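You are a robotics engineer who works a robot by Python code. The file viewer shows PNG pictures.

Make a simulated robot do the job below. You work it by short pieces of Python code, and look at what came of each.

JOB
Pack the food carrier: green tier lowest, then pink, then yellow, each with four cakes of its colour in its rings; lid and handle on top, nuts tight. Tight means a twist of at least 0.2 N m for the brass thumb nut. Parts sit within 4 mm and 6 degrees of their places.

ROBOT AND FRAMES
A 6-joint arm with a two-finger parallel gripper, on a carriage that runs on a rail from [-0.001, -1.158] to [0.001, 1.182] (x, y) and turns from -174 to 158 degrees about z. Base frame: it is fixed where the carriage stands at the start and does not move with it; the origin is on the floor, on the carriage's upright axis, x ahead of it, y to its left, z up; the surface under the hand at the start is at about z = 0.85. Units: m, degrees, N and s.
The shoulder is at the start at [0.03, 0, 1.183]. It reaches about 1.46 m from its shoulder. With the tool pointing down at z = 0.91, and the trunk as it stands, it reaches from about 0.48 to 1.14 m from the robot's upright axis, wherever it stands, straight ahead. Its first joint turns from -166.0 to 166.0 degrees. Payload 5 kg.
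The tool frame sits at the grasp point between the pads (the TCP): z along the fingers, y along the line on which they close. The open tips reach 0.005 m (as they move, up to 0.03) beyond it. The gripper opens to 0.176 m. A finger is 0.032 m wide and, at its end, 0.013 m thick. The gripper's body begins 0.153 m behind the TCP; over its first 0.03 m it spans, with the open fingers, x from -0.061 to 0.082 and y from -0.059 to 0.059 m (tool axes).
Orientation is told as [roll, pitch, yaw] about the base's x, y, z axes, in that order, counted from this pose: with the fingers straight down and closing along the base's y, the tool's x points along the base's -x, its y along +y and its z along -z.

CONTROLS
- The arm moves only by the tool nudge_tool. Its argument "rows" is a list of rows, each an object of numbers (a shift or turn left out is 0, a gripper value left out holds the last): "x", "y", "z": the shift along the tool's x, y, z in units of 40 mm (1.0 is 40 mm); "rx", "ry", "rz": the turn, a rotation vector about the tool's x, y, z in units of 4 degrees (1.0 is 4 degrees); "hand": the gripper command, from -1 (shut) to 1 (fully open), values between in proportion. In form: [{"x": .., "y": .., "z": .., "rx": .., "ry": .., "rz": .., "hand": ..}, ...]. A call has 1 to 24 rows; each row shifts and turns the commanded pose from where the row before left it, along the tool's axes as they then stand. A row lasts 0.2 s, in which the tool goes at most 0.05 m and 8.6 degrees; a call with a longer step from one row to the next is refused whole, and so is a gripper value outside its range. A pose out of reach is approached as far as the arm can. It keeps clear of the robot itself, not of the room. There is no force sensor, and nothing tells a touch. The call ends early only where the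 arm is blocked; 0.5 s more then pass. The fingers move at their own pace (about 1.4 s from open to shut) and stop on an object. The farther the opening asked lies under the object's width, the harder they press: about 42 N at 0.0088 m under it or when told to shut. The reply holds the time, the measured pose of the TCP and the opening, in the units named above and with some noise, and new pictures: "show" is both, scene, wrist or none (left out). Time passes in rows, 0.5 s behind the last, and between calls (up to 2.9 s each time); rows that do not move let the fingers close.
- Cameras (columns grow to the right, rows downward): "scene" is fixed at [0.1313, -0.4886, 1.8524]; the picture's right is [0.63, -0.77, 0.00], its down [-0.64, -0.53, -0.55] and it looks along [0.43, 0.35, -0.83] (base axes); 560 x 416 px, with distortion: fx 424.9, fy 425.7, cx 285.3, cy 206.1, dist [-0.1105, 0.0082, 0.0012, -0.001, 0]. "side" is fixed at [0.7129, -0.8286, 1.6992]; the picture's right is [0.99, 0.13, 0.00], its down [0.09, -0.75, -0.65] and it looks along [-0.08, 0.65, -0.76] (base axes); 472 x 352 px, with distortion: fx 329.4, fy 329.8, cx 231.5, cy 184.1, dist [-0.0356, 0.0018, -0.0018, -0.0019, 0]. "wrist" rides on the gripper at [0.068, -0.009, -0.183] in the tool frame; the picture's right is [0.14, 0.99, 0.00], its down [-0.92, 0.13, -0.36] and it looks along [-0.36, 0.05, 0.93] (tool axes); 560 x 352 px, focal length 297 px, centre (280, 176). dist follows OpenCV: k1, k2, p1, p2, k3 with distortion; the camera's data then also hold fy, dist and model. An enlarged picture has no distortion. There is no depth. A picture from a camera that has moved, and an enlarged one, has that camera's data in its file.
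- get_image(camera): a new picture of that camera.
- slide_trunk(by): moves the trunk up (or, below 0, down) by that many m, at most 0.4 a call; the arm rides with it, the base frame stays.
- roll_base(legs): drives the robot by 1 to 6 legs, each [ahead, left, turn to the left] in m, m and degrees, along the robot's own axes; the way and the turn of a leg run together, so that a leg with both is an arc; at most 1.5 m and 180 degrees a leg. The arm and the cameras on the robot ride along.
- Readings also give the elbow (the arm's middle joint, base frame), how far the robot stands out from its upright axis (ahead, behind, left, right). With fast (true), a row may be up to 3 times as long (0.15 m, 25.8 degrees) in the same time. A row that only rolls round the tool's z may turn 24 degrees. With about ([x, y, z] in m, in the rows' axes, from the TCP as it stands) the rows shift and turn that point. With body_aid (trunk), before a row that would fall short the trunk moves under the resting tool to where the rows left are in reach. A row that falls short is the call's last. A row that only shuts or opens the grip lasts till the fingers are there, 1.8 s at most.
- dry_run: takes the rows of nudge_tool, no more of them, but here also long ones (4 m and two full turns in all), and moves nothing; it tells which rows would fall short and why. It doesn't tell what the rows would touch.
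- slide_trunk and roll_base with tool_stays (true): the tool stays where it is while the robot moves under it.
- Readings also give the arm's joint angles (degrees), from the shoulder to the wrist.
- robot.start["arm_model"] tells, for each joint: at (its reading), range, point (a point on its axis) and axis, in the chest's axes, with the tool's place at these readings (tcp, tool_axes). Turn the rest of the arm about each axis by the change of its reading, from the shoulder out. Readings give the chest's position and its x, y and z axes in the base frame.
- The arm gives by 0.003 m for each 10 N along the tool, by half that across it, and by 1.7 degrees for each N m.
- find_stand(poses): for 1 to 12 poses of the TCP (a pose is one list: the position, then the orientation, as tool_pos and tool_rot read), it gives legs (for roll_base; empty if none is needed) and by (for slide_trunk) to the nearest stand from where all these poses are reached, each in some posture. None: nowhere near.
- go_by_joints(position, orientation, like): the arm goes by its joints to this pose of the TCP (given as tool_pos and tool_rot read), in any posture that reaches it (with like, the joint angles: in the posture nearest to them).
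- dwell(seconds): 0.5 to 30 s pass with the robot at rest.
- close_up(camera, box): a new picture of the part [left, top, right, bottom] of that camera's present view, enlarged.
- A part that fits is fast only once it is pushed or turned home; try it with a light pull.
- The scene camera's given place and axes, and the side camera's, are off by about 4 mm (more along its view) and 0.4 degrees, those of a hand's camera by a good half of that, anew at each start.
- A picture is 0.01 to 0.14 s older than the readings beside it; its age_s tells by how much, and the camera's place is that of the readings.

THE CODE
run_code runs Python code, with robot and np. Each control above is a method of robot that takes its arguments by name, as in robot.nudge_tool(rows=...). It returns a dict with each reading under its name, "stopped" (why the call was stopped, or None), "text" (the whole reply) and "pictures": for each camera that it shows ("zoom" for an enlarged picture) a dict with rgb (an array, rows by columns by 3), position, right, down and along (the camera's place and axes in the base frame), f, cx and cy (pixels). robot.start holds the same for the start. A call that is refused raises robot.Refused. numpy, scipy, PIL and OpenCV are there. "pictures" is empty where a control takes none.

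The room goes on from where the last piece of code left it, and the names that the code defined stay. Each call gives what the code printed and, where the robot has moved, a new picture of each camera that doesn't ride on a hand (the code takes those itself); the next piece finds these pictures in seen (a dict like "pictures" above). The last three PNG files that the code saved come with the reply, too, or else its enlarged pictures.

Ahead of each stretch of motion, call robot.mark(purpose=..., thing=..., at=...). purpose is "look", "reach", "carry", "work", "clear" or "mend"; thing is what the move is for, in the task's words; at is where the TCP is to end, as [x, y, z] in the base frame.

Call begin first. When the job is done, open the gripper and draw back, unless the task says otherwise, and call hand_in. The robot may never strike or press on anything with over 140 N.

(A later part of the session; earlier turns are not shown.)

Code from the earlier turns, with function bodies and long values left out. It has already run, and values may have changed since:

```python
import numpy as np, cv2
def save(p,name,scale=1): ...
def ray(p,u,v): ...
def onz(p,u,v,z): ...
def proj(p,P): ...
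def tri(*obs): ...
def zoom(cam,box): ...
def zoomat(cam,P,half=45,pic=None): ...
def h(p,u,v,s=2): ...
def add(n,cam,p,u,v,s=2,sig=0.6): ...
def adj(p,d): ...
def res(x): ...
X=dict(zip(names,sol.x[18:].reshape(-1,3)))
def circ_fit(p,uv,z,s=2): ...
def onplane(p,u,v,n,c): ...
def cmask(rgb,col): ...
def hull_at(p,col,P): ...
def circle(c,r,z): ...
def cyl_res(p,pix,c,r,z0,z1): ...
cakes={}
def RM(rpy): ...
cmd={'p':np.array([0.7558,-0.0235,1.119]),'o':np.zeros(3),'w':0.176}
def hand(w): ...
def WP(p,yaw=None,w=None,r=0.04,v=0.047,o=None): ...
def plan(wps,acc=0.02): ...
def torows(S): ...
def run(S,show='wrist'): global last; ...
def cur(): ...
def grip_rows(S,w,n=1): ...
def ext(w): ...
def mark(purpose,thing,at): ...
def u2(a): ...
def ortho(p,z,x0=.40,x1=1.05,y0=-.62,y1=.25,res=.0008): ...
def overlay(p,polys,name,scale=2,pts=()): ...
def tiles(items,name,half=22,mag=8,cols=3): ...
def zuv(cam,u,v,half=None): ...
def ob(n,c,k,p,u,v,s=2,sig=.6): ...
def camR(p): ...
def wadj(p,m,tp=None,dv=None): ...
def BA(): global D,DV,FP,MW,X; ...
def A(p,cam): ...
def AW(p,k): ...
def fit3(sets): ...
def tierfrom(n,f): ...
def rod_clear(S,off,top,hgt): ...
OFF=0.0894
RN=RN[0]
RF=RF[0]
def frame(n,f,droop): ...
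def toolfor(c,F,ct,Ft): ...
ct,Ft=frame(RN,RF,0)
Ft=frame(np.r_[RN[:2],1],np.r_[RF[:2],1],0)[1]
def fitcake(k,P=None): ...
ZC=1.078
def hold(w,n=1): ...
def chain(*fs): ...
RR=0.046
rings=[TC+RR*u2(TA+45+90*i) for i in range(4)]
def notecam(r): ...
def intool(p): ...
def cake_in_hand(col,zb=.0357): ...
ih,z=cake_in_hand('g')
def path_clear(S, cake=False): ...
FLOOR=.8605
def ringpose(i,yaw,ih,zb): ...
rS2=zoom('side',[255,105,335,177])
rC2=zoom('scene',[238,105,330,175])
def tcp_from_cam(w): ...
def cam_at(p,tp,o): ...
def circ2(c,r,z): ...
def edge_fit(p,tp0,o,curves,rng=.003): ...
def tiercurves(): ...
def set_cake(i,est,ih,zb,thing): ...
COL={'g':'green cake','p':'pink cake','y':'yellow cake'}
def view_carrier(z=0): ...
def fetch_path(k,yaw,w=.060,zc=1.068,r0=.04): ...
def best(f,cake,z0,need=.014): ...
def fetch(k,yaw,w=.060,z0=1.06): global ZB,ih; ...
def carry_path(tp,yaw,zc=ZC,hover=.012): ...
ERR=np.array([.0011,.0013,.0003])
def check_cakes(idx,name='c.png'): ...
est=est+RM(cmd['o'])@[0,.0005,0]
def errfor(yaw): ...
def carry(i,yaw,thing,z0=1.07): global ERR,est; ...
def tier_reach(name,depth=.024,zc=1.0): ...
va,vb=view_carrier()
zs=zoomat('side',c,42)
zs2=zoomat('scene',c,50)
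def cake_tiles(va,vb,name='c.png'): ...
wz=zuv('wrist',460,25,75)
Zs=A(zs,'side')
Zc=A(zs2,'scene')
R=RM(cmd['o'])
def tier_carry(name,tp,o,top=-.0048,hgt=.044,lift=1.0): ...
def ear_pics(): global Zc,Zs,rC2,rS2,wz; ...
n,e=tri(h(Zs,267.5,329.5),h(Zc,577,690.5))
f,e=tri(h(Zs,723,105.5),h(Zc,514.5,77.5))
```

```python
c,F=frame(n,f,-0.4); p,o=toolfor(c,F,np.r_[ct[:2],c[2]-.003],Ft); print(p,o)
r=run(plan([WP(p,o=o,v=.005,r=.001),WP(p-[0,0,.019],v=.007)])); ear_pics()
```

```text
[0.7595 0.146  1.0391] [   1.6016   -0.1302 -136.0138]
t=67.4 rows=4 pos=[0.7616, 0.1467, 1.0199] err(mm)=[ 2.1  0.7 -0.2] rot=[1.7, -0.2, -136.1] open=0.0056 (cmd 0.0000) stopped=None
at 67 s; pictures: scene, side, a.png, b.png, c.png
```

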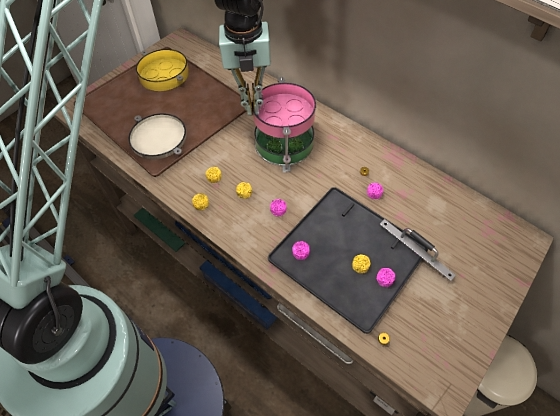

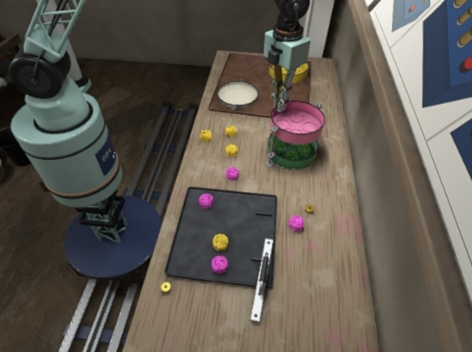

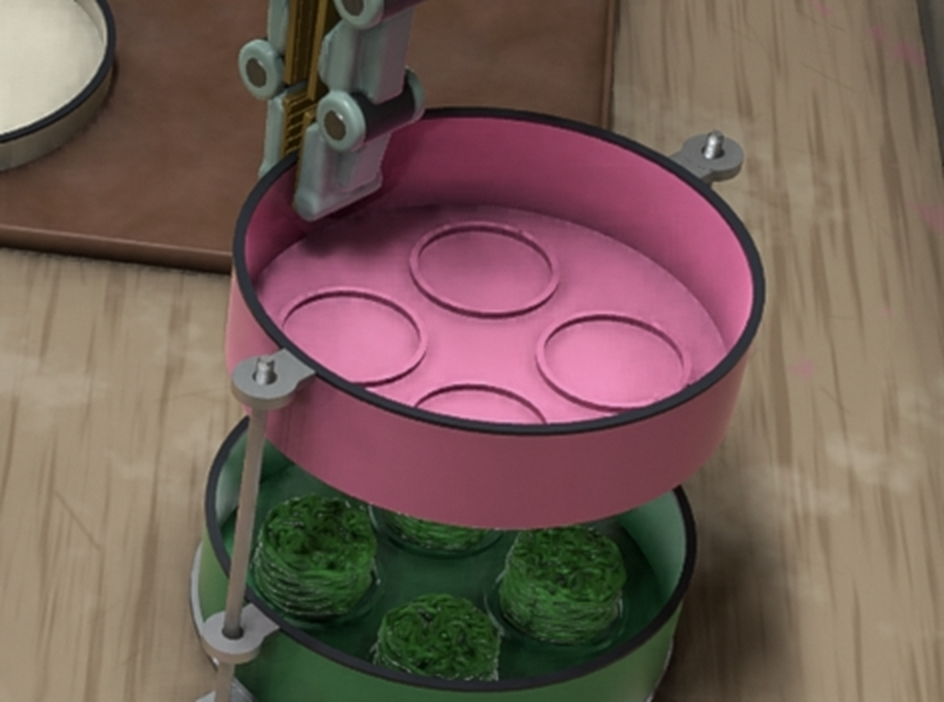

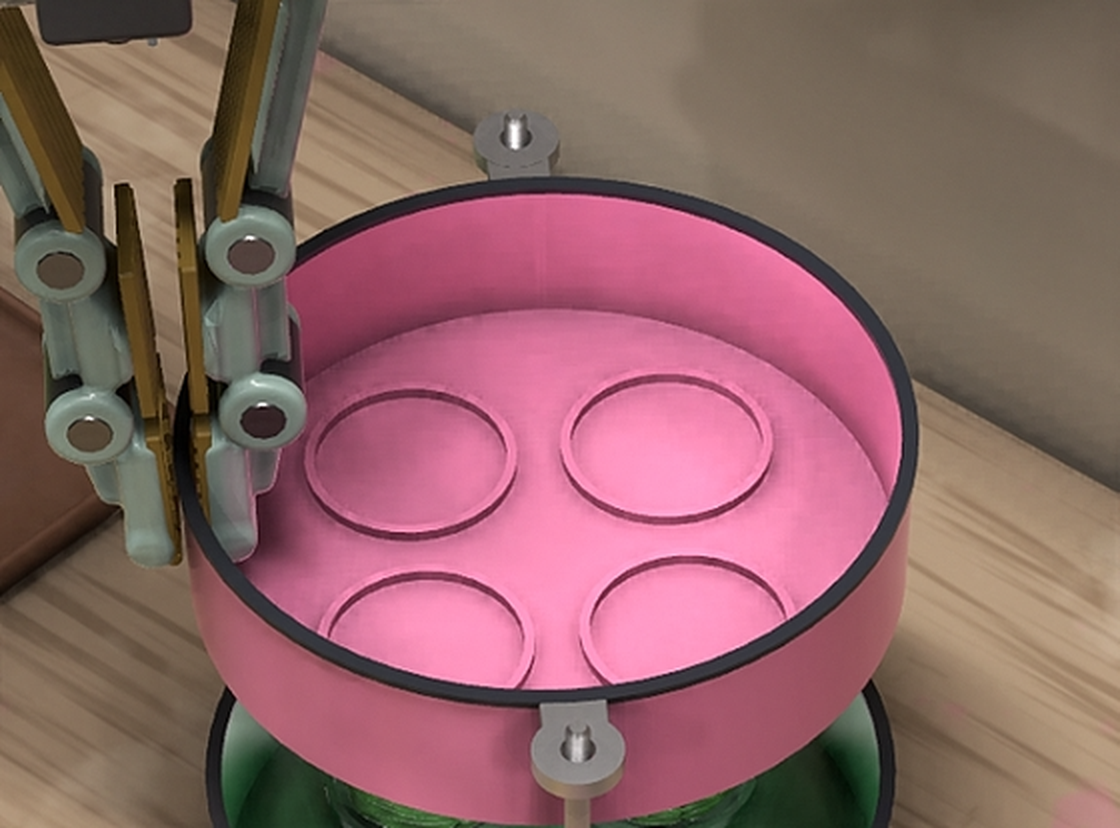

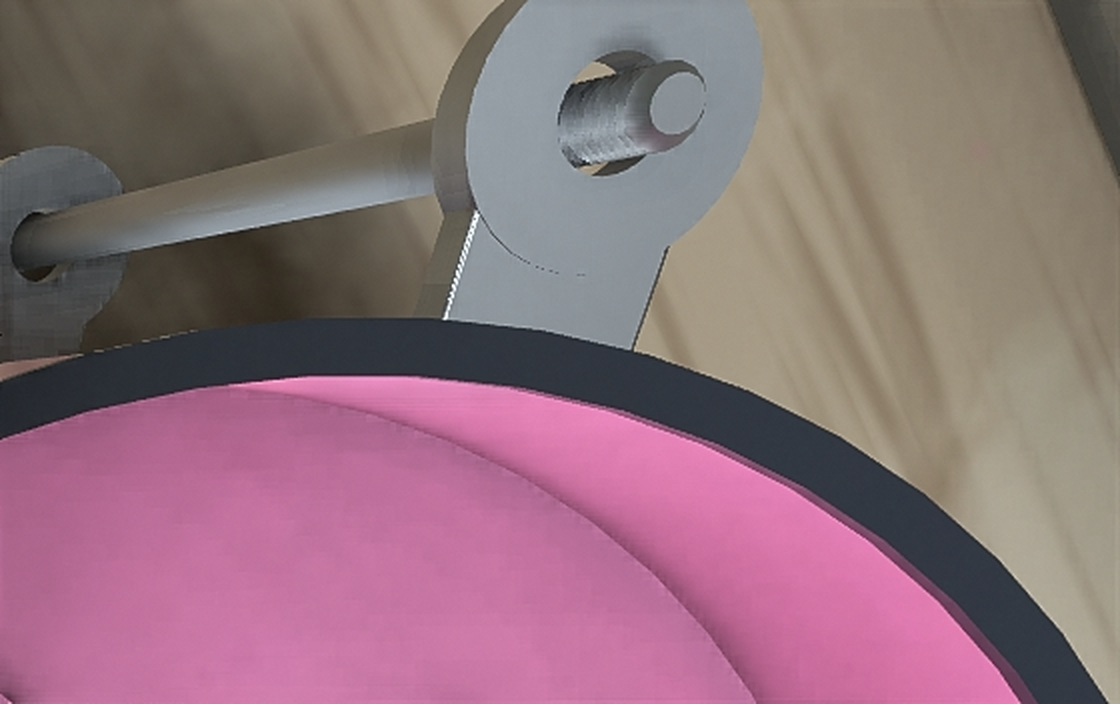

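```python
n,e=tri(h(Zs,264,378),h(Zc,578,749)); print(n,e,(n-RN)*1000)
f,e=tri(h(Zs,713,152),h(Zc,516,138)); print(f,e,(f-RF)*1000)
def tier_down(n,f,ztop,name):
    p=cmd['p']+[-.0003,0.0,ztop-.0008-(n[2]+f[2])/2]
    mark('carry',name,p); run(plan([WP(p+[0,0,.01],v=.025,r=.004),WP(p,v=.006)],acc=.01))
tier_down(n,f,.9455,'pink tier')
rS2=zoom('side',[255,98,335,170]); rC2=zoom('scene',[238,92,330,162]); wz=zuv('wrist',460,25,75)
save(rS2,'a.png',2); save(rC2,'b.png',2); save(wz,'c.png',2); Zs=A(rS2,'side');Zc=A(rC2,'scene')
print(proj(Zs,[np.r_[RN[:2],.9455],np.r_[RF[:2],.9455]])*2,proj(Zc,[np.r_[RN[:2],.9455],np.r_[RF[:2],.9455]])*2)
```

```text
[0.746  0.0097 1.0173] [0.1, 0.1] [ 0.1739  0.2551 -7.8208]
[0.9002 0.1558 1.0173] [0.2, 0.2] [ 0.7589  0.2633 -7.6265]
t=68.9 rows=6 pos=[0.7616, 0.1455, 0.9499] err(mm)=[ 2.4 -0.5  2.4] rot=[1.7, -0.2, -136.1] open=0.0056 (cmd 0.0000) stopped=None
[[242.5825 461.4974]
 [671.7315 233.8826]] [[589.4227 677.4495]
 [528.3356  71.0267]]
at 69 s; pictures: scene, side, a.png, b.png, c.png
```

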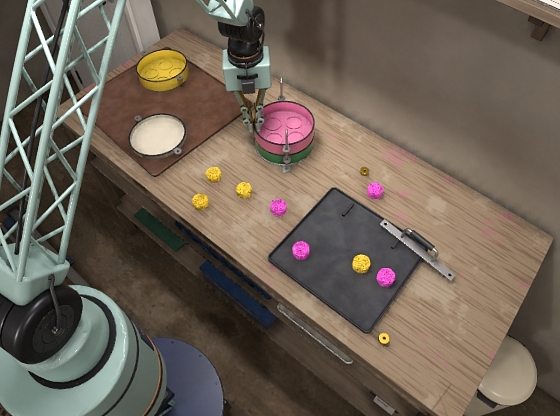

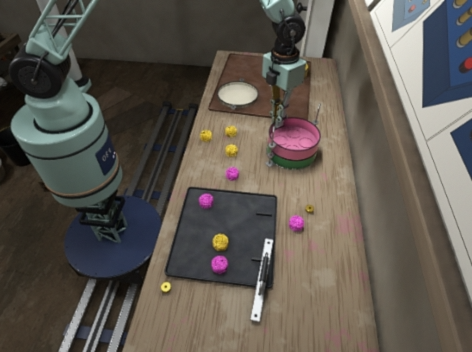

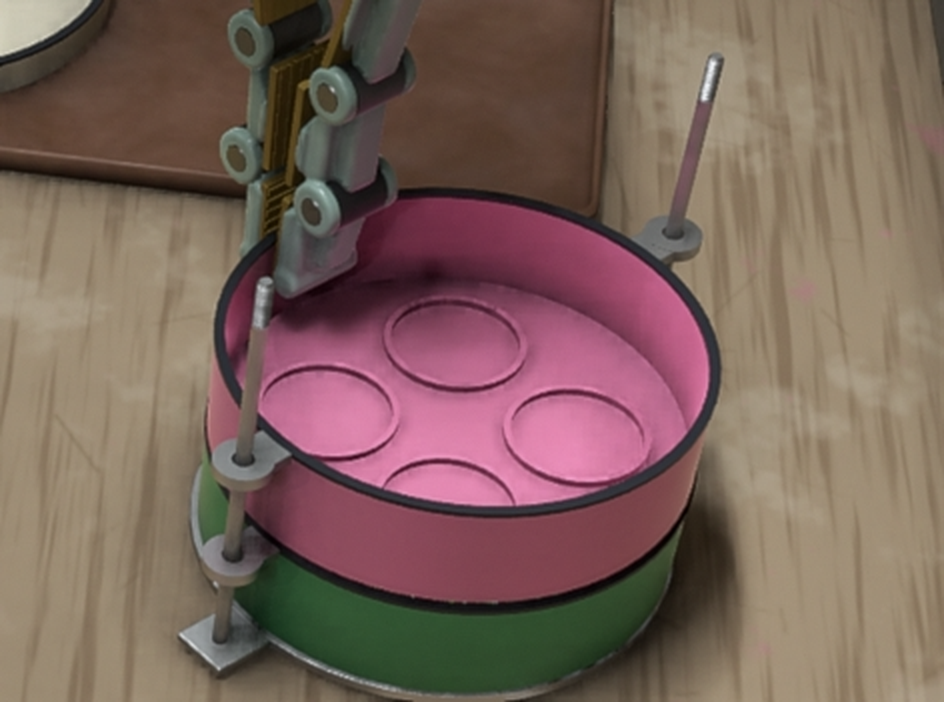

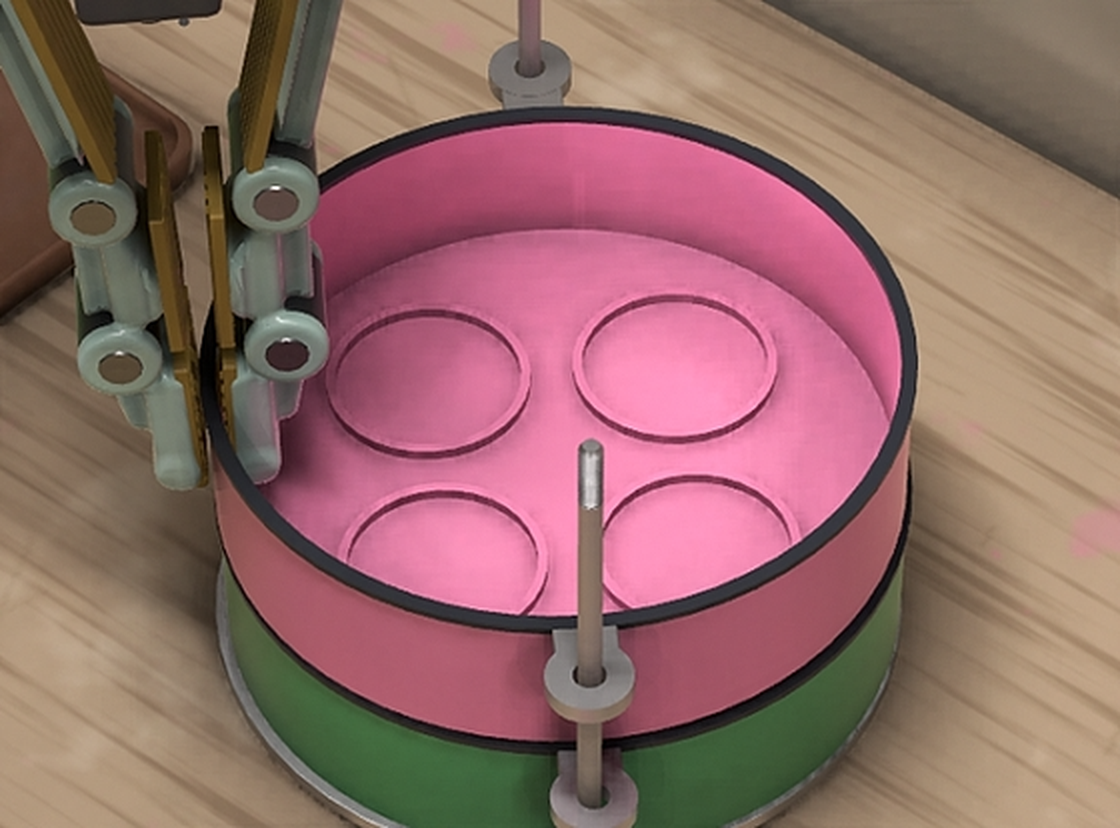

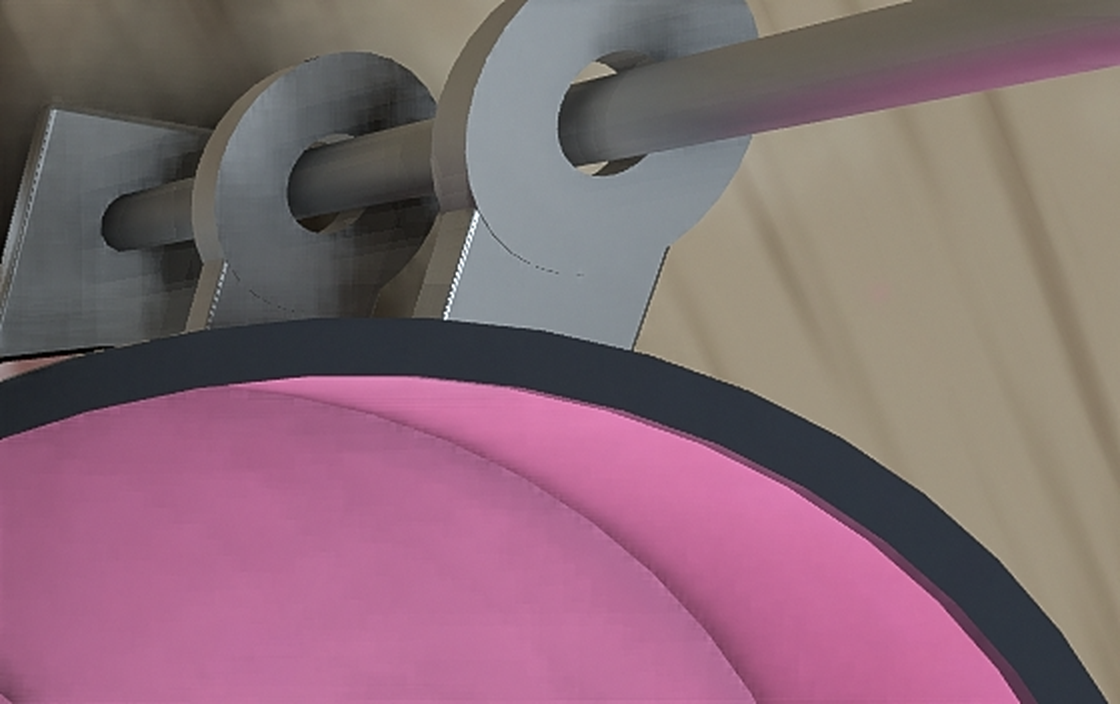

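```python
def grab(S,k):
    global ih,ZB
    cp=S[-1,:3]; mark('reach',COL[k[0]],cp)
    r=run(grip_rows(S,.040,1)); notecam(r)
    e=(np.array(r['tool_pos'])+tcp_from_cam(r['pictures']['wrist'])+cmd['p'])/3
    ZB=e[2]-(cp[2]-.0365); ih,z=cake_in_hand(k[0],ZB); print('in hand',ih,ZB)
    overlay(z,[circle(ih,.022,ZB),circle(ih,.022,ZB-.021)],'c.png',1)
def from_tier_to(k,yaw,via):
    p0=cmd['p'].copy(); cp=np.r_[cakes[k][:2],.8533+.0365]; z=p0[2]+.07; v=.049
    S=plan([WP([p0[0],p0[1],z],o=[0,0,-136],w=.022,r=.035,v=v),WP([via[0],via[1],z],-122,.042,r=.06,v=v),WP(cp+[0,0,.085],yaw,.06,r=.045,v=v),WP(cp+[0,0,.02],v=.04,r=.005),WP(cp,v=.02)],acc=.022)
    print(path_clear(S),len(S)); assert path_clear(S)>.015; return S
mark('clear','pink tier',cmd['p']); run(hold(.02),show='none')
grab(from_tier_to('p1',-100,[.665,.105]),'p1')
rS2=zoom('side',[255,98,335,170]); rC2=zoom('scene',[238,92,330,162]); save(rS2,'a.png',2); save(rC2,'b.png',2); Zs=A(rS2,'side');Zc=A(rC2,'scene')
```

```text
t=69.6 rows=1 pos=[0.7611, 0.1461, 0.9471] err(mm)=[ 1.9  0.1 -0.4] rot=[1.8, -0.2, -136.1] open=0.0199 (cmd 0.0200) stopped=None
0.04252238092775685 12
t=72.9 rows=12 pos=[0.6226, -0.0617, 0.889] err(mm)=[ 1.5  1.6 -0.8] rot=[0.1, -0.1, -100.2] open=0.0437 (cmd 0.0400) stopped=None
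in hand [-0.0018  0.0013  0.0217] 0.03600270174510045
at 73 s; pictures: scene, side, c.png, a.png, b.png
```

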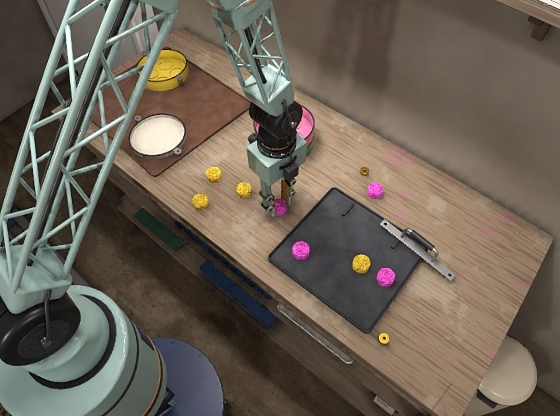

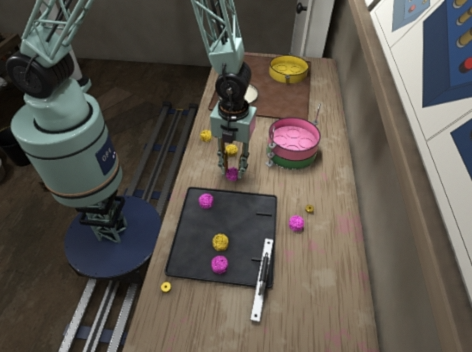

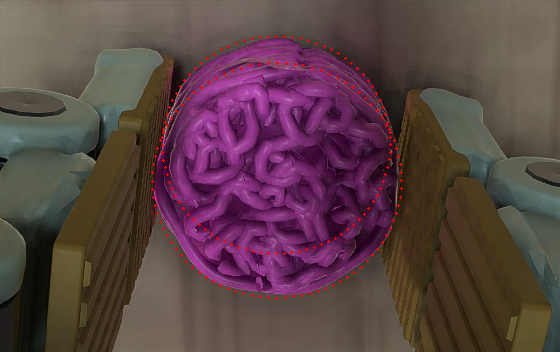

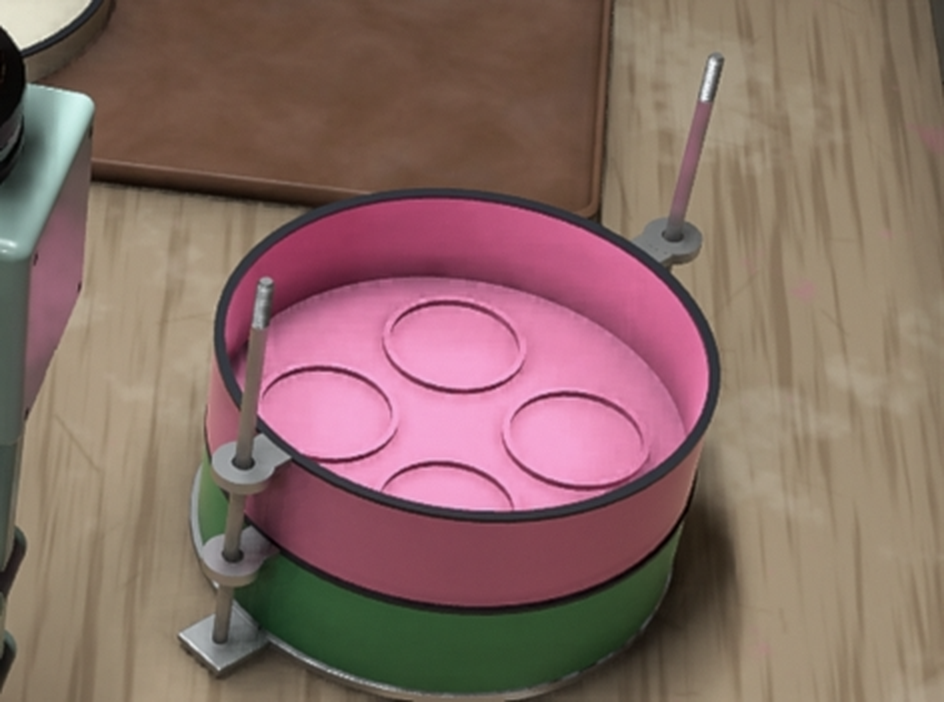

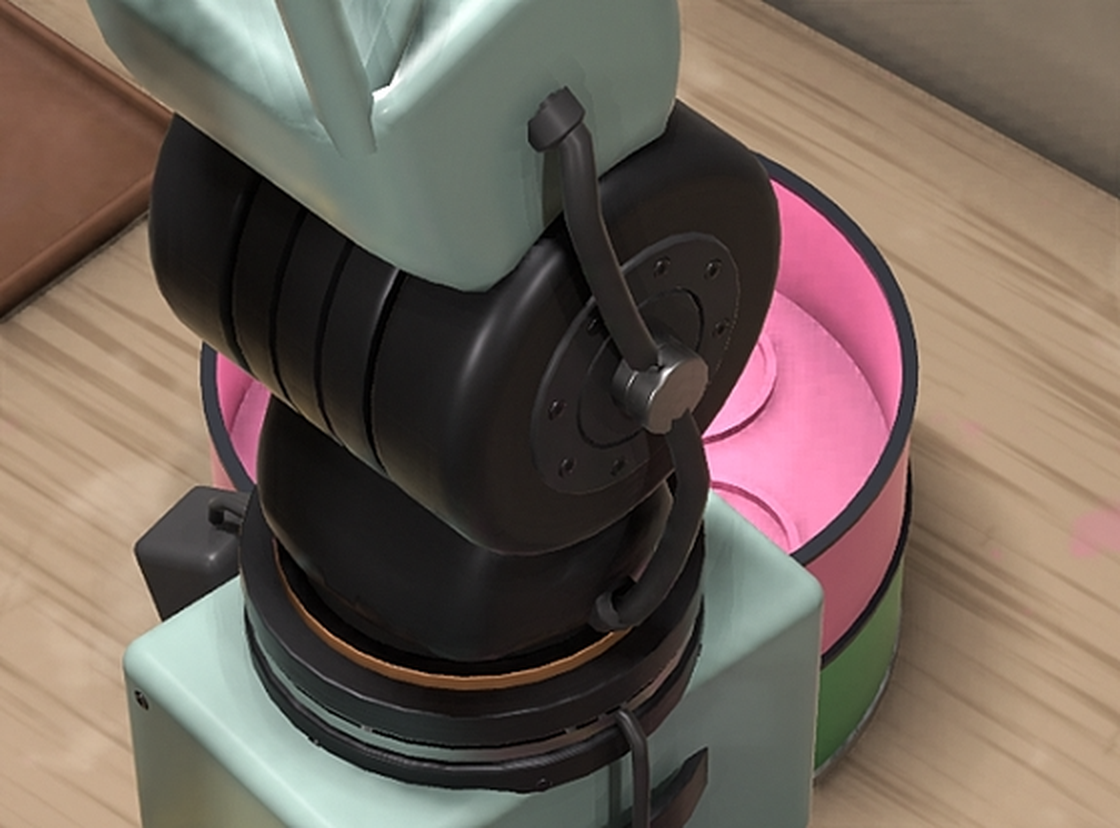

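```python
n,e=tri(h(Zs,243,460.5),h(Zc,590,677)); f,e2=tri(h(Zs,673,234.5),h(Zc,530,70)); print(n,f,e,e2)
TC=(n+f)/2; TA=np.degrees(np.arctan2(*(f-n)[1::-1])); TOP=TC[2]-.0007; print(TC,TA,TOP)
FLOOR=TOP-.0395; rings=[TC+RR*u2(TA+45+90*i) for i in range(4)]
def tiercurves(): 
    zt=FLOOR+.0399
    return [circ2(TC,.0864,zt),circ2(TC,.0907,zt)]+[circ2(q,rr,FLOOR+.0012) for q in rings for rr in(.0246,.0271)]
overlay(Zs,[c[::4] for c in tiercurves()],'c.png')
def tier_clear(S):
    m=1
    for a,b in zip(S[:-1],S[1:]):
        for t in np.linspace(0,1,6):
            s=a+(b-a)*t; d=np.linalg.norm(s[:2]-TC[:2])
            if 0.056<d<0.16: m=min(m,s[2]-.037-(FLOOR+.04))
    return m
tp=ringpose(0,TA-135,[ih[0],0],ZB); S,zc,c=best(lambda zc:carry_path(tp,TA-135,zc),True,1.07); print(zc,c,tier_clear(S)); print(S)
```

```text
[0.7459 0.0094 0.9459] [0.9    0.1555 0.9454] [0.2, 0.2] [0.0, 0.0]
[0.8229 0.0824 0.9456] 43.47554817199223 0.9449259161029134
1.114999999999999 0.014135646487428412 0.10626563976477721
[[   0.6211   -0.0633    0.8898    0.        0.     -100.        0.04  ]
 [   0.6211   -0.0633    0.904     0.        0.     -100.        0.04  ]
 [   0.6216   -0.0628    0.9389    0.        0.      -99.9697    0.04  ]
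 [   0.631    -0.0538    0.9842    0.        0.      -99.4043    0.04  ]
 [   0.6492   -0.0365    1.0245    0.        0.      -98.3155    0.04  ]
 [   0.6686   -0.0179    1.0637    0.        0.      -97.18      0.04  ]
 [   0.6943    0.0066    1.0949    0.        0.      -95.9453    0.04  ]
 [   0.7262    0.0371    1.1119    0.        0.      -94.6956    0.04  ]
 [   0.7604    0.0698    1.115     0.        0.      -93.5524    0.04  ]
 [   0.7948    0.1026    1.1148    0.        0.      -92.4446    0.04  ]
 [   0.8213    0.1279    1.0897    0.        0.      -91.5903    0.04  ]
 [   0.8233    0.1298    1.0425    0.        0.      -91.5245    0.04  ]
 [   0.8233    0.1298    0.9975    0.        0.      -91.5245    0.04  ]
 [   0.8233    0.1298    0.9681    0.        0.      -91.5245    0.04  ]
 [   0.8233    0.1298    0.9538    0.        0.      -91.5245    0.04  ]]
at 73 s; pictures: c.png
```

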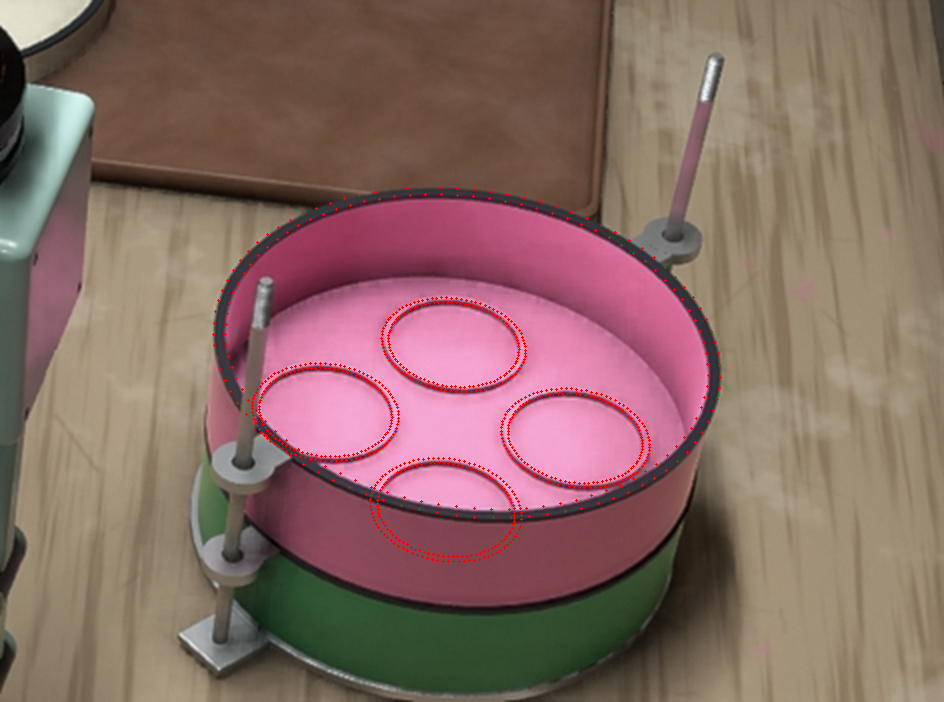

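```python
def carry_path(tp,yaw,zc=ZC,lift=.075,hover=.012,r1=.045):
    g0=cmd['p'].copy(); y0=cmd['o'][2]; d=tp-g0; L=np.linalg.norm(d[:2]); fr=max(.3,1-.2/L)
    a=g0+d*fr; v=.049
    return plan([WP([g0[0],g0[1],g0[2]+lift],r=.05,v=v),WP([a[0],a[1],zc],y0+(yaw-y0)*min(1,fr+.25),r=.08,v=v),WP([tp[0],tp[1],zc],yaw,r=r1,v=v),WP([tp[0],tp[1],tp[2]+.045],r=.01,v=v),WP(tp+[0,0,hover],v=.028)],acc=.022)
def plen(S): return np.linalg.norm(np.diff(S[:,:3],axis=0),axis=1).sum()
def shortest(cands,cake,need=.014):
    cands=sorted(cands,key=plen)
    for S in cands:
        c=path_clear(S,cake)
        if c>=need: print('clear',round(c,4),'top',round(S[:,2].max(),3),'rows',len(S)-1); return S
    raise RuntimeError('no clear path')
def carry(i,yaw,thing):
    global est,ERR
    ERR=errfor(yaw)
    tp=ringpose(i,yaw,[ih[0],0],ZB)
    zmin=max(FLOOR+.04+.037+.035,1.03)
    S=shortest([carry_path(tp,yaw,zc,lift,r1=r1) for zc in np.arange(zmin,1.115,.01) for lift in(.075,.11,.15) for r1 in(.03,.045)],True)
    print('tier clear',round(tier_clear(S),3)); assert tier_clear(S)>.015
    mark('carry',thing,tp); r=run(S); notecam(r)
    wz=zuv('wrist',283,176,280); e0=(np.array(r['tool_pos'])+tcp_from_cam(r['pictures']['wrist']))/2
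    e2=edge_fit(wz,e0,cmd['o'],tiercurves()); e3=e2+RM(cmd['o'])@[0,.0012,0]
    print('readings',np.round((e0-cmd['p'])*1000,1),'edge',np.round((e3-cmd['p'])*1000,1))
    est=np.r_[(e0[:2]+2*e3[:2])/3,(e0[2]+e2[2]+cmd['p'][2])/3]
    overlay(cam_at(wz,e2,cmd['o']),[c[::3] for c in tiercurves()],'a.png',2)
def fetch(k,yaw,w=.060):
    zmin=max(FLOOR+.04+.03+.035,1.02)
    S=shortest([fetch_path(k,yaw,w,zc,r0)[0] for zc in np.arange(zmin,1.115,.01) for r0 in(.025,.04)],False); grab(S,k)
carry(0,TA-135,'pink cake'); va,vb=view_carrier()
```

```text
clear 0.0184 top 1.09 rows 14
tier clear 0.101
t=76.2 rows=14 pos=[0.8248, 0.1267, 0.9519] err(mm)=[ 1.9 -2.2 -1.8] rot=[0.3, 0.3, -91.8] open=0.0437 (cmd 0.0400) stopped=None
readings [ 1.5 -1.4 -1.8] edge [ 1.  -0.7  0.2]
at 76 s; pictures: scene, side, a.png, b.png
```

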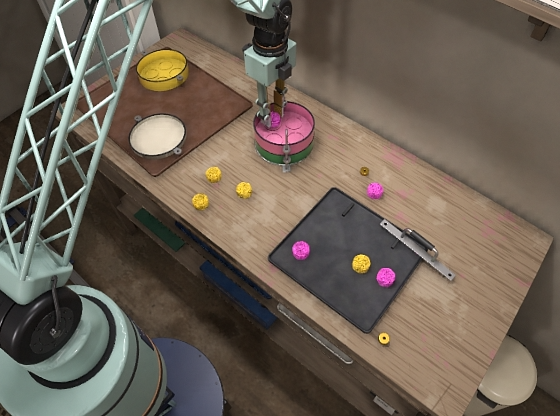

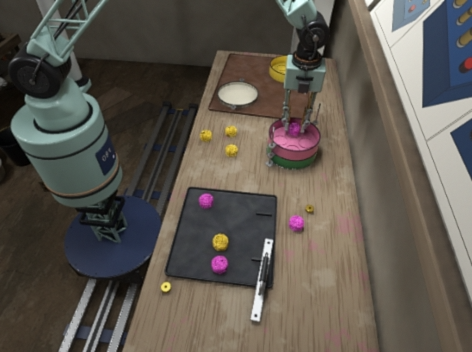

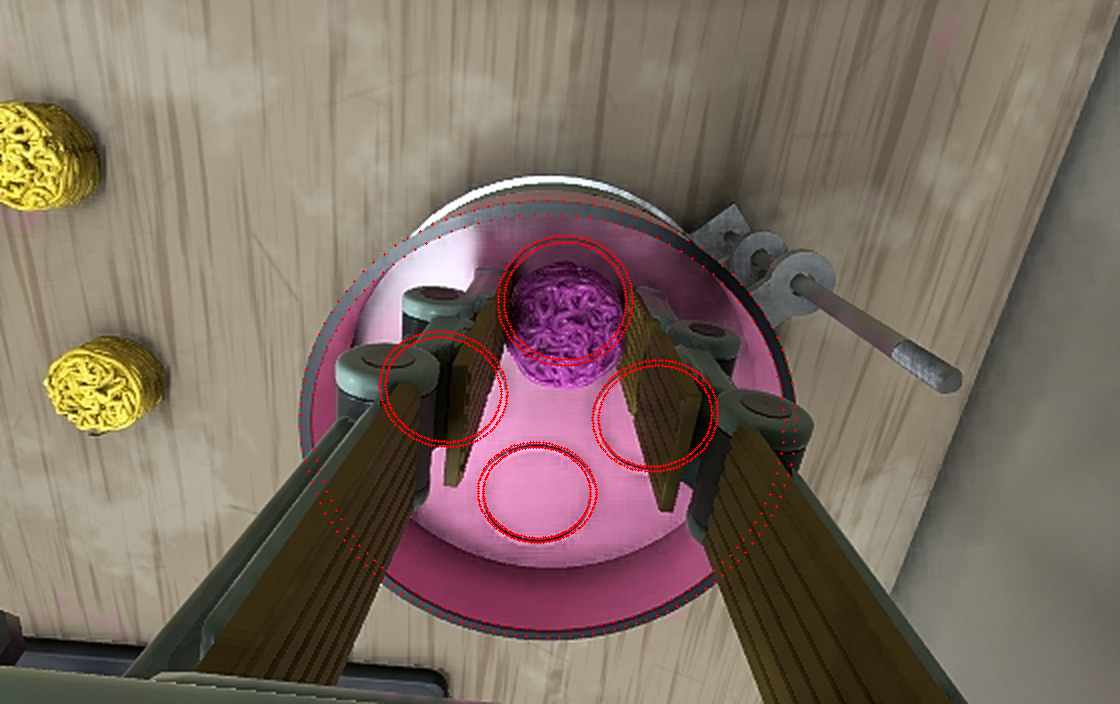

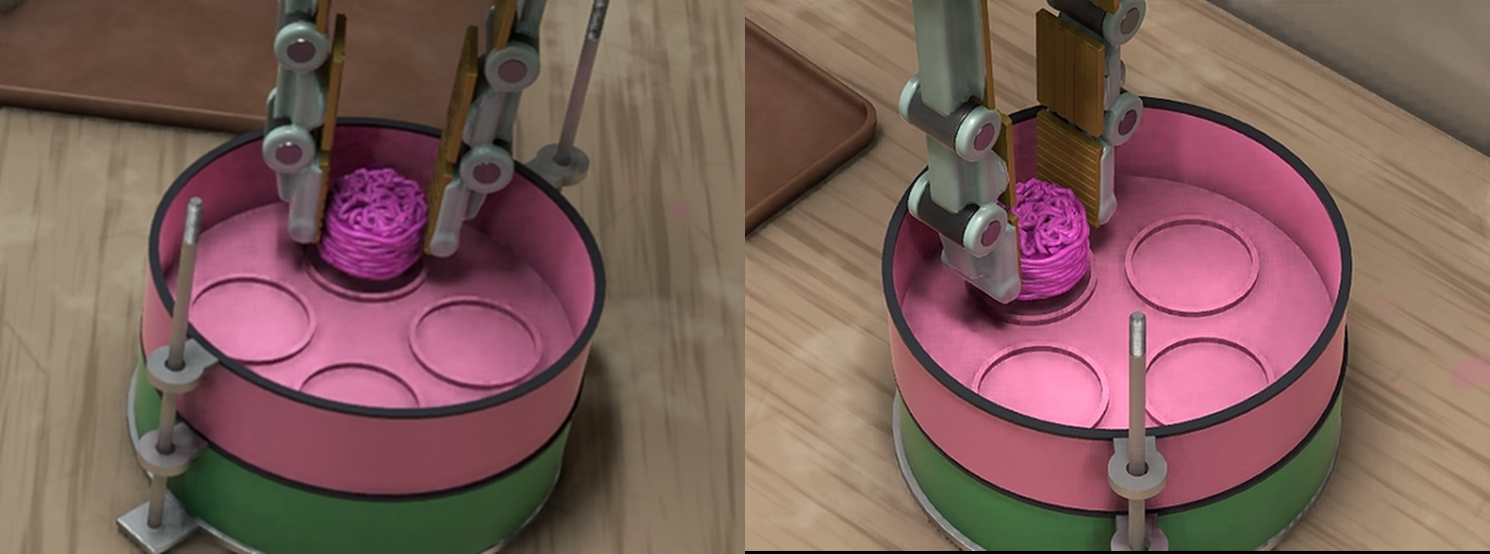

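```python
def caps(va,vb,a1,b1,a2,b2,sx=-1):
    sa=745/va['rgb'].shape[1]; sb=745/vb['rgb'].shape[1]
    P=[tri((va,a[0]/sa,a[1]/sa),(vb,(b[0]-745)/sb,b[1]/sb))[0] for a,b in((a1,b1),(a2,b2))]
    return (P[0]+P[1])/2-RM(cmd['o'])@[sx*.0161,0,-.018]
ec=caps(va,vb,(289,154),(990,233),(486,173),(1127,122)); print((ec-cmd['p'])*1000,(est-cmd['p'])*1000)
if np.linalg.norm((ec-est)[:2])<.002:
    est=(est+ec)/2
    set_cake(0,est,ih,ZB,'pink cake')
    fetch('p3',-91.5,.058); va,vb=view_carrier()
```

```text
[ 1.3554 -1.3771 -1.6572] [ 1.1624 -0.9486 -0.5453]
corr mm [  0.    2.5 -10.8]
t=76.8 rows=2 pos=[0.8236, 0.1321, 0.9431] err(mm)=[0.6 0.7 0.2] rot=[0.3, 0.2, -91.6] open=0.0437 (cmd 0.0400) stopped=None
t=77.6 rows=1 pos=[0.8234, 0.1303, 0.9427] err(mm)=[ 0.4 -1.1 -0.2] rot=[0.2, 0.2, -91.8] open=0.0548 (cmd 0.0550) stopped=None
clear 0.0171 top 1.08 rows 18
t=82.3 rows=19 pos=[0.63, -0.4061, 0.8929] err(mm)=[ 1.3  3.6 -2.1] rot=[0.0, 0.3, -91.7] open=0.0426 (cmd 0.0400) stopped=None
in hand [-0.0038  0.0014  0.022 ] 0.03515569223786241
at 82 s; pictures: scene, side, c.png, b.png
```

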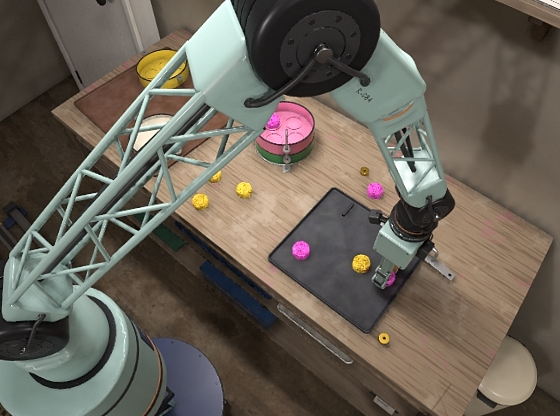

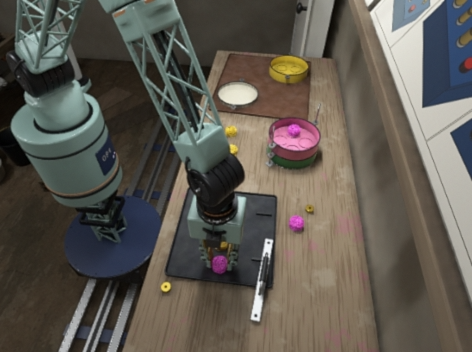

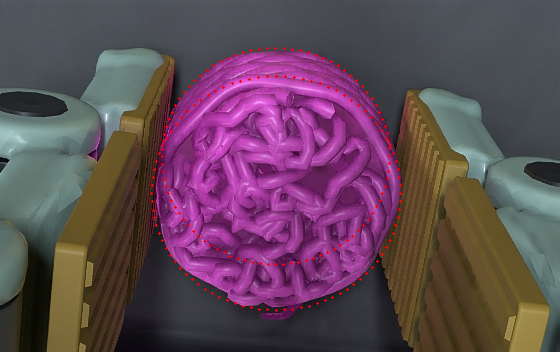

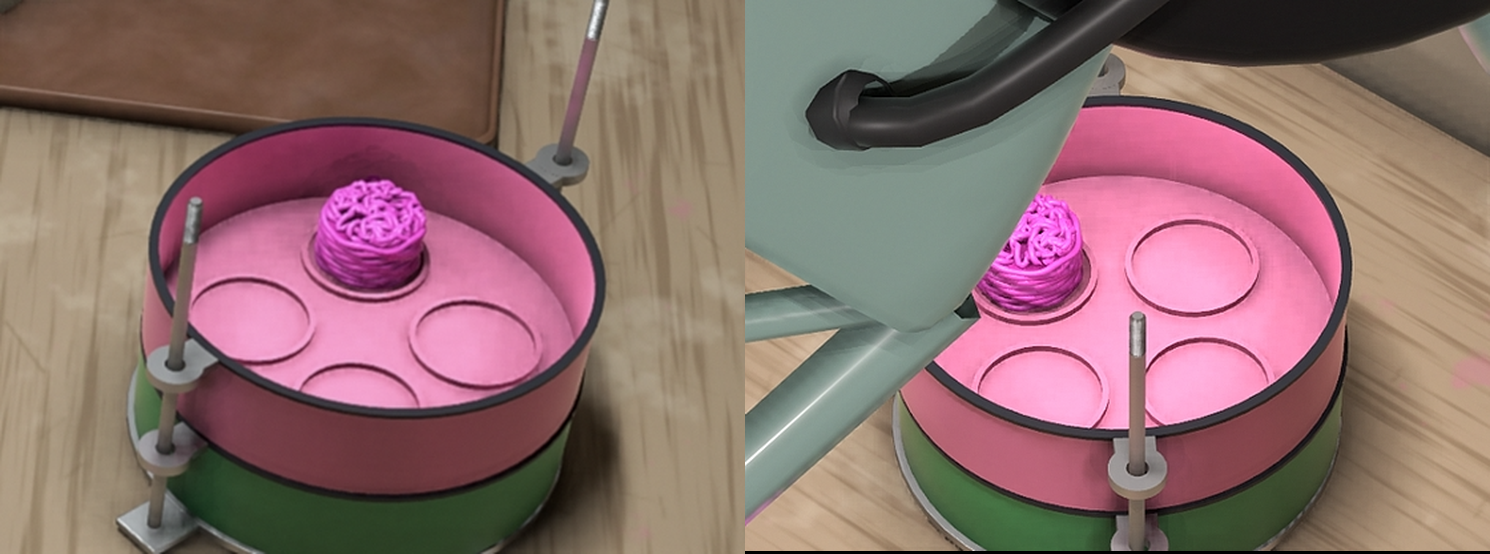

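```python
def errfor(yaw): return np.array([.0012,.0004,.0])
carry(2,TA-135,'pink cake'); va,vb=view_carrier(); print(cake_in_hand('p',ZB)[0] if 0 else '')
wz=zuv('wrist',283,165,70); overlay(intool(wz),[circle(ih,.022,ZB),circle(ih,.022,ZB-.021)],'c.png',1)
```

```text
clear 0.0158 top 1.09 rows 17
tier clear 0.101
t=86.2 rows=17 pos=[0.8231, 0.0401, 0.9529] err(mm)=[ 2.5  0.3 -0.3] rot=[-0.2, -0.1, -91.6] open=0.0426 (cmd 0.0400) stopped=None
readings [2.4 0.2 0.1] edge [ 2.4  0.8 -1. ]
at 86 s; pictures: scene, side, a.png, b.png, c.png
```

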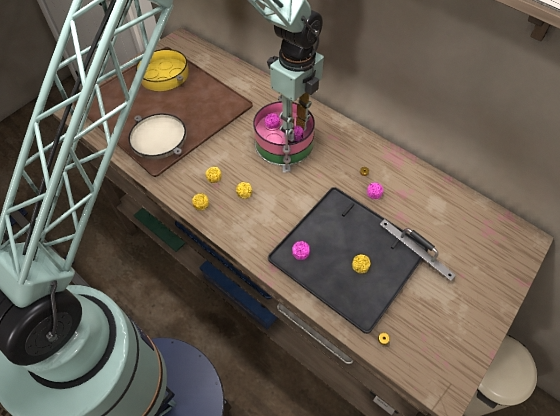

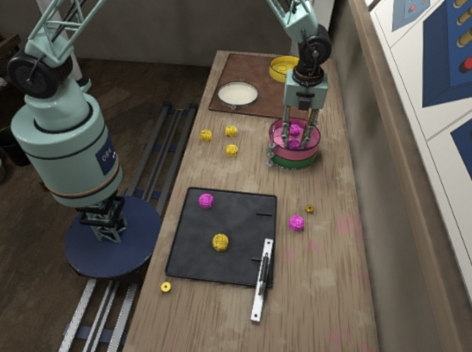

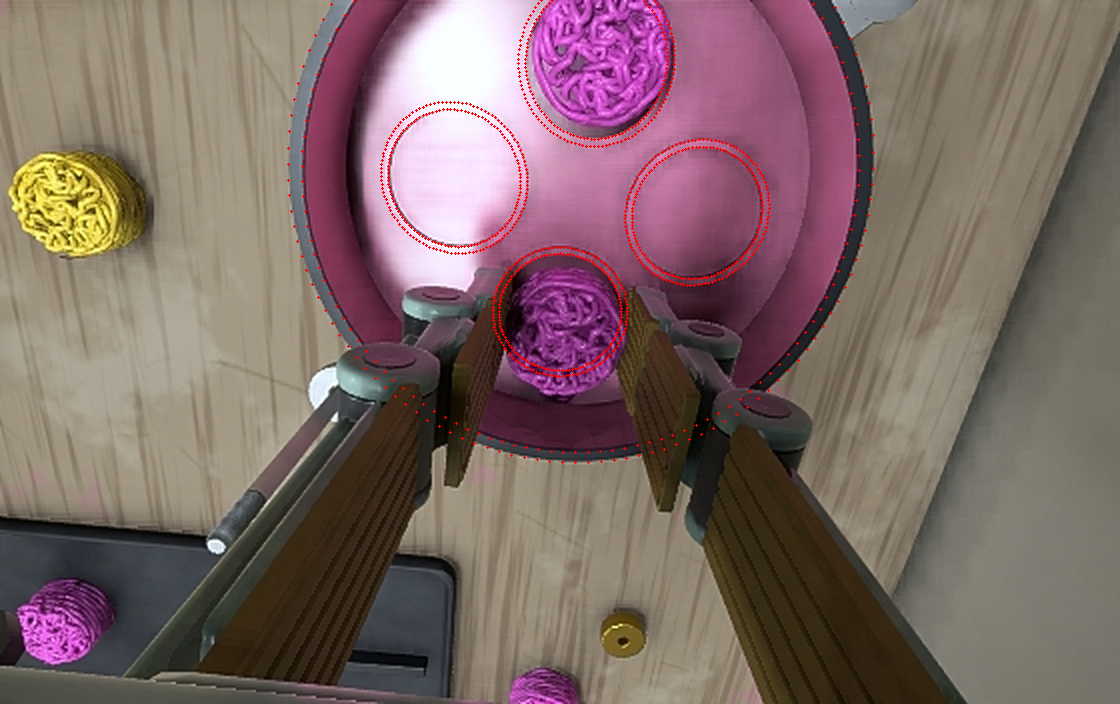

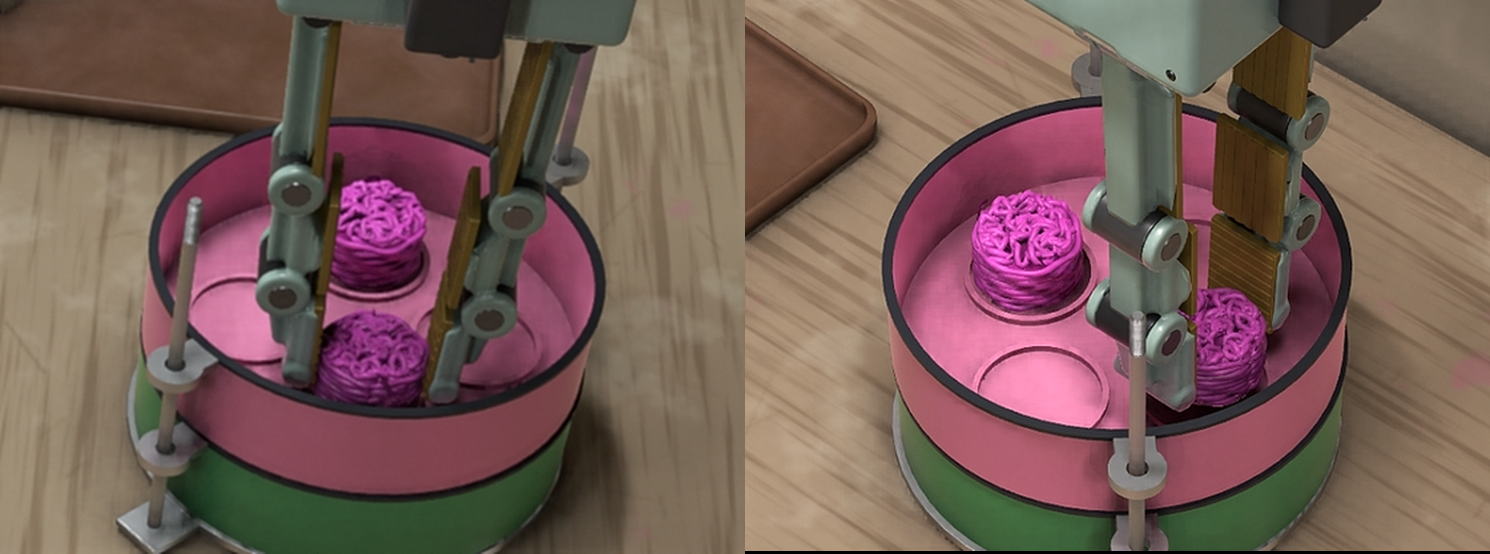

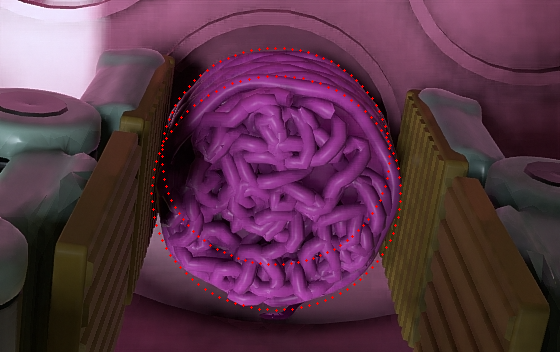

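```python
set_cake(2,est,ih,ZB,'pink cake')
fetch('p4',-45); va,vb=view_carrier()
```

```text
corr mm [ -1.2  -0.2 -11.9]
t=86.8 rows=2 pos=[0.8197, 0.0389, 0.9419] err(mm)=[ 0.3 -0.8  0.6] rot=[-0.1, -0.1, -91.6] open=0.0426 (cmd 0.0400) stopped=None
t=87.6 rows=1 pos=[0.8207, 0.0394, 0.941] err(mm)=[ 1.3 -0.3 -0.3] rot=[-0.1, -0.1, -91.6] open=0.0552 (cmd 0.0550) stopped=None
clear 0.014 top 1.02 rows 11
t=90.9 rows=12 pos=[0.8433, -0.2419, 0.8868] err(mm)=[ 2.3  0.1 -3. ] rot=[0.0, -0.1, -45.0] open=0.0431 (cmd 0.0400) stopped=None
in hand [0.0014 0.0014 0.0219] 0.03437914368052297
at 91 s; pictures: scene, side, c.png, b.png
```

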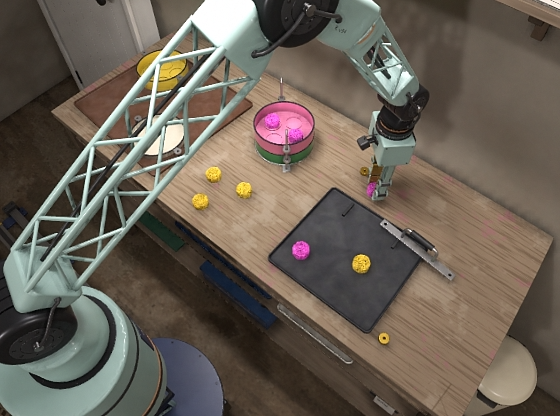

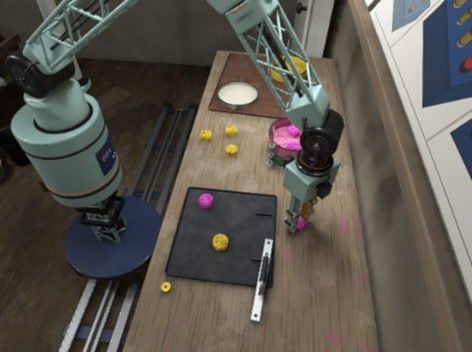

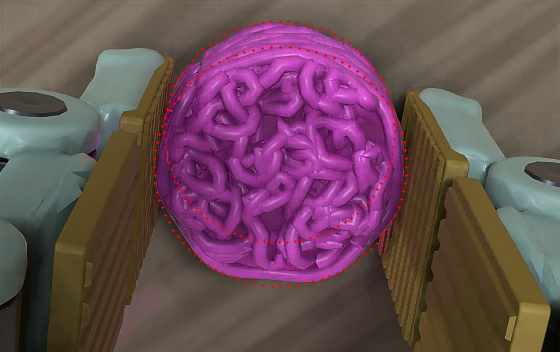

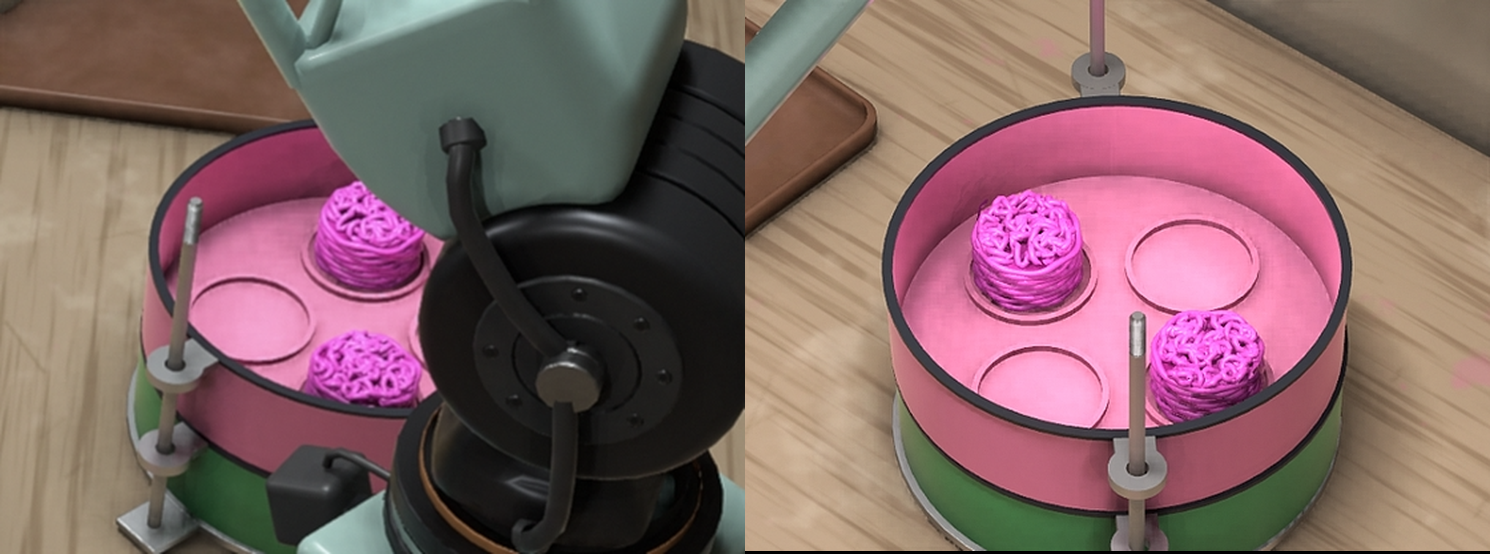

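```python
def fetch_path(k,yaw,w=.060,zc=1.068,r0=.04):
    cp=np.r_[cakes[k][:2],(.8585 if cakes[k][3]>.857 else .8533)+.0365]; g0=cmd['p'].copy(); y0=cmd['o'][2]; d=cp-g0; L=np.linalg.norm(d[:2])
    fr=min(.55,.16/L); b=g0+d*fr
    S=plan([WP([g0[0],g0[1],zc],r=r0,v=.049),WP([b[0],b[1],zc],y0+(yaw-y0)*fr,w,r=.08,v=.049),WP(cp+[0,0,.085],yaw,r=.045,v=.049),WP(cp+[0,0,.016],v=.032,r=.005),WP(cp,v=.011)],acc=.018)
    return S,cp
carry(3,TA-45,'pink cake'); va,vb=view_carrier()
```

```text
clear 0.0232 top 1.03 rows 12
tier clear 0.046
t=93.8 rows=12 pos=[0.8706, 0.0802, 0.9528] err(mm)=[ 1.5 -0.6  0.4] rot=[-0.1, 0.1, -1.7] open=0.0431 (cmd 0.0400) stopped=None
readings [ 1.9 -0.6  0.6] edge [ 1.4 -0.6  0.4]
at 94 s; pictures: scene, side, a.png, b.png
```

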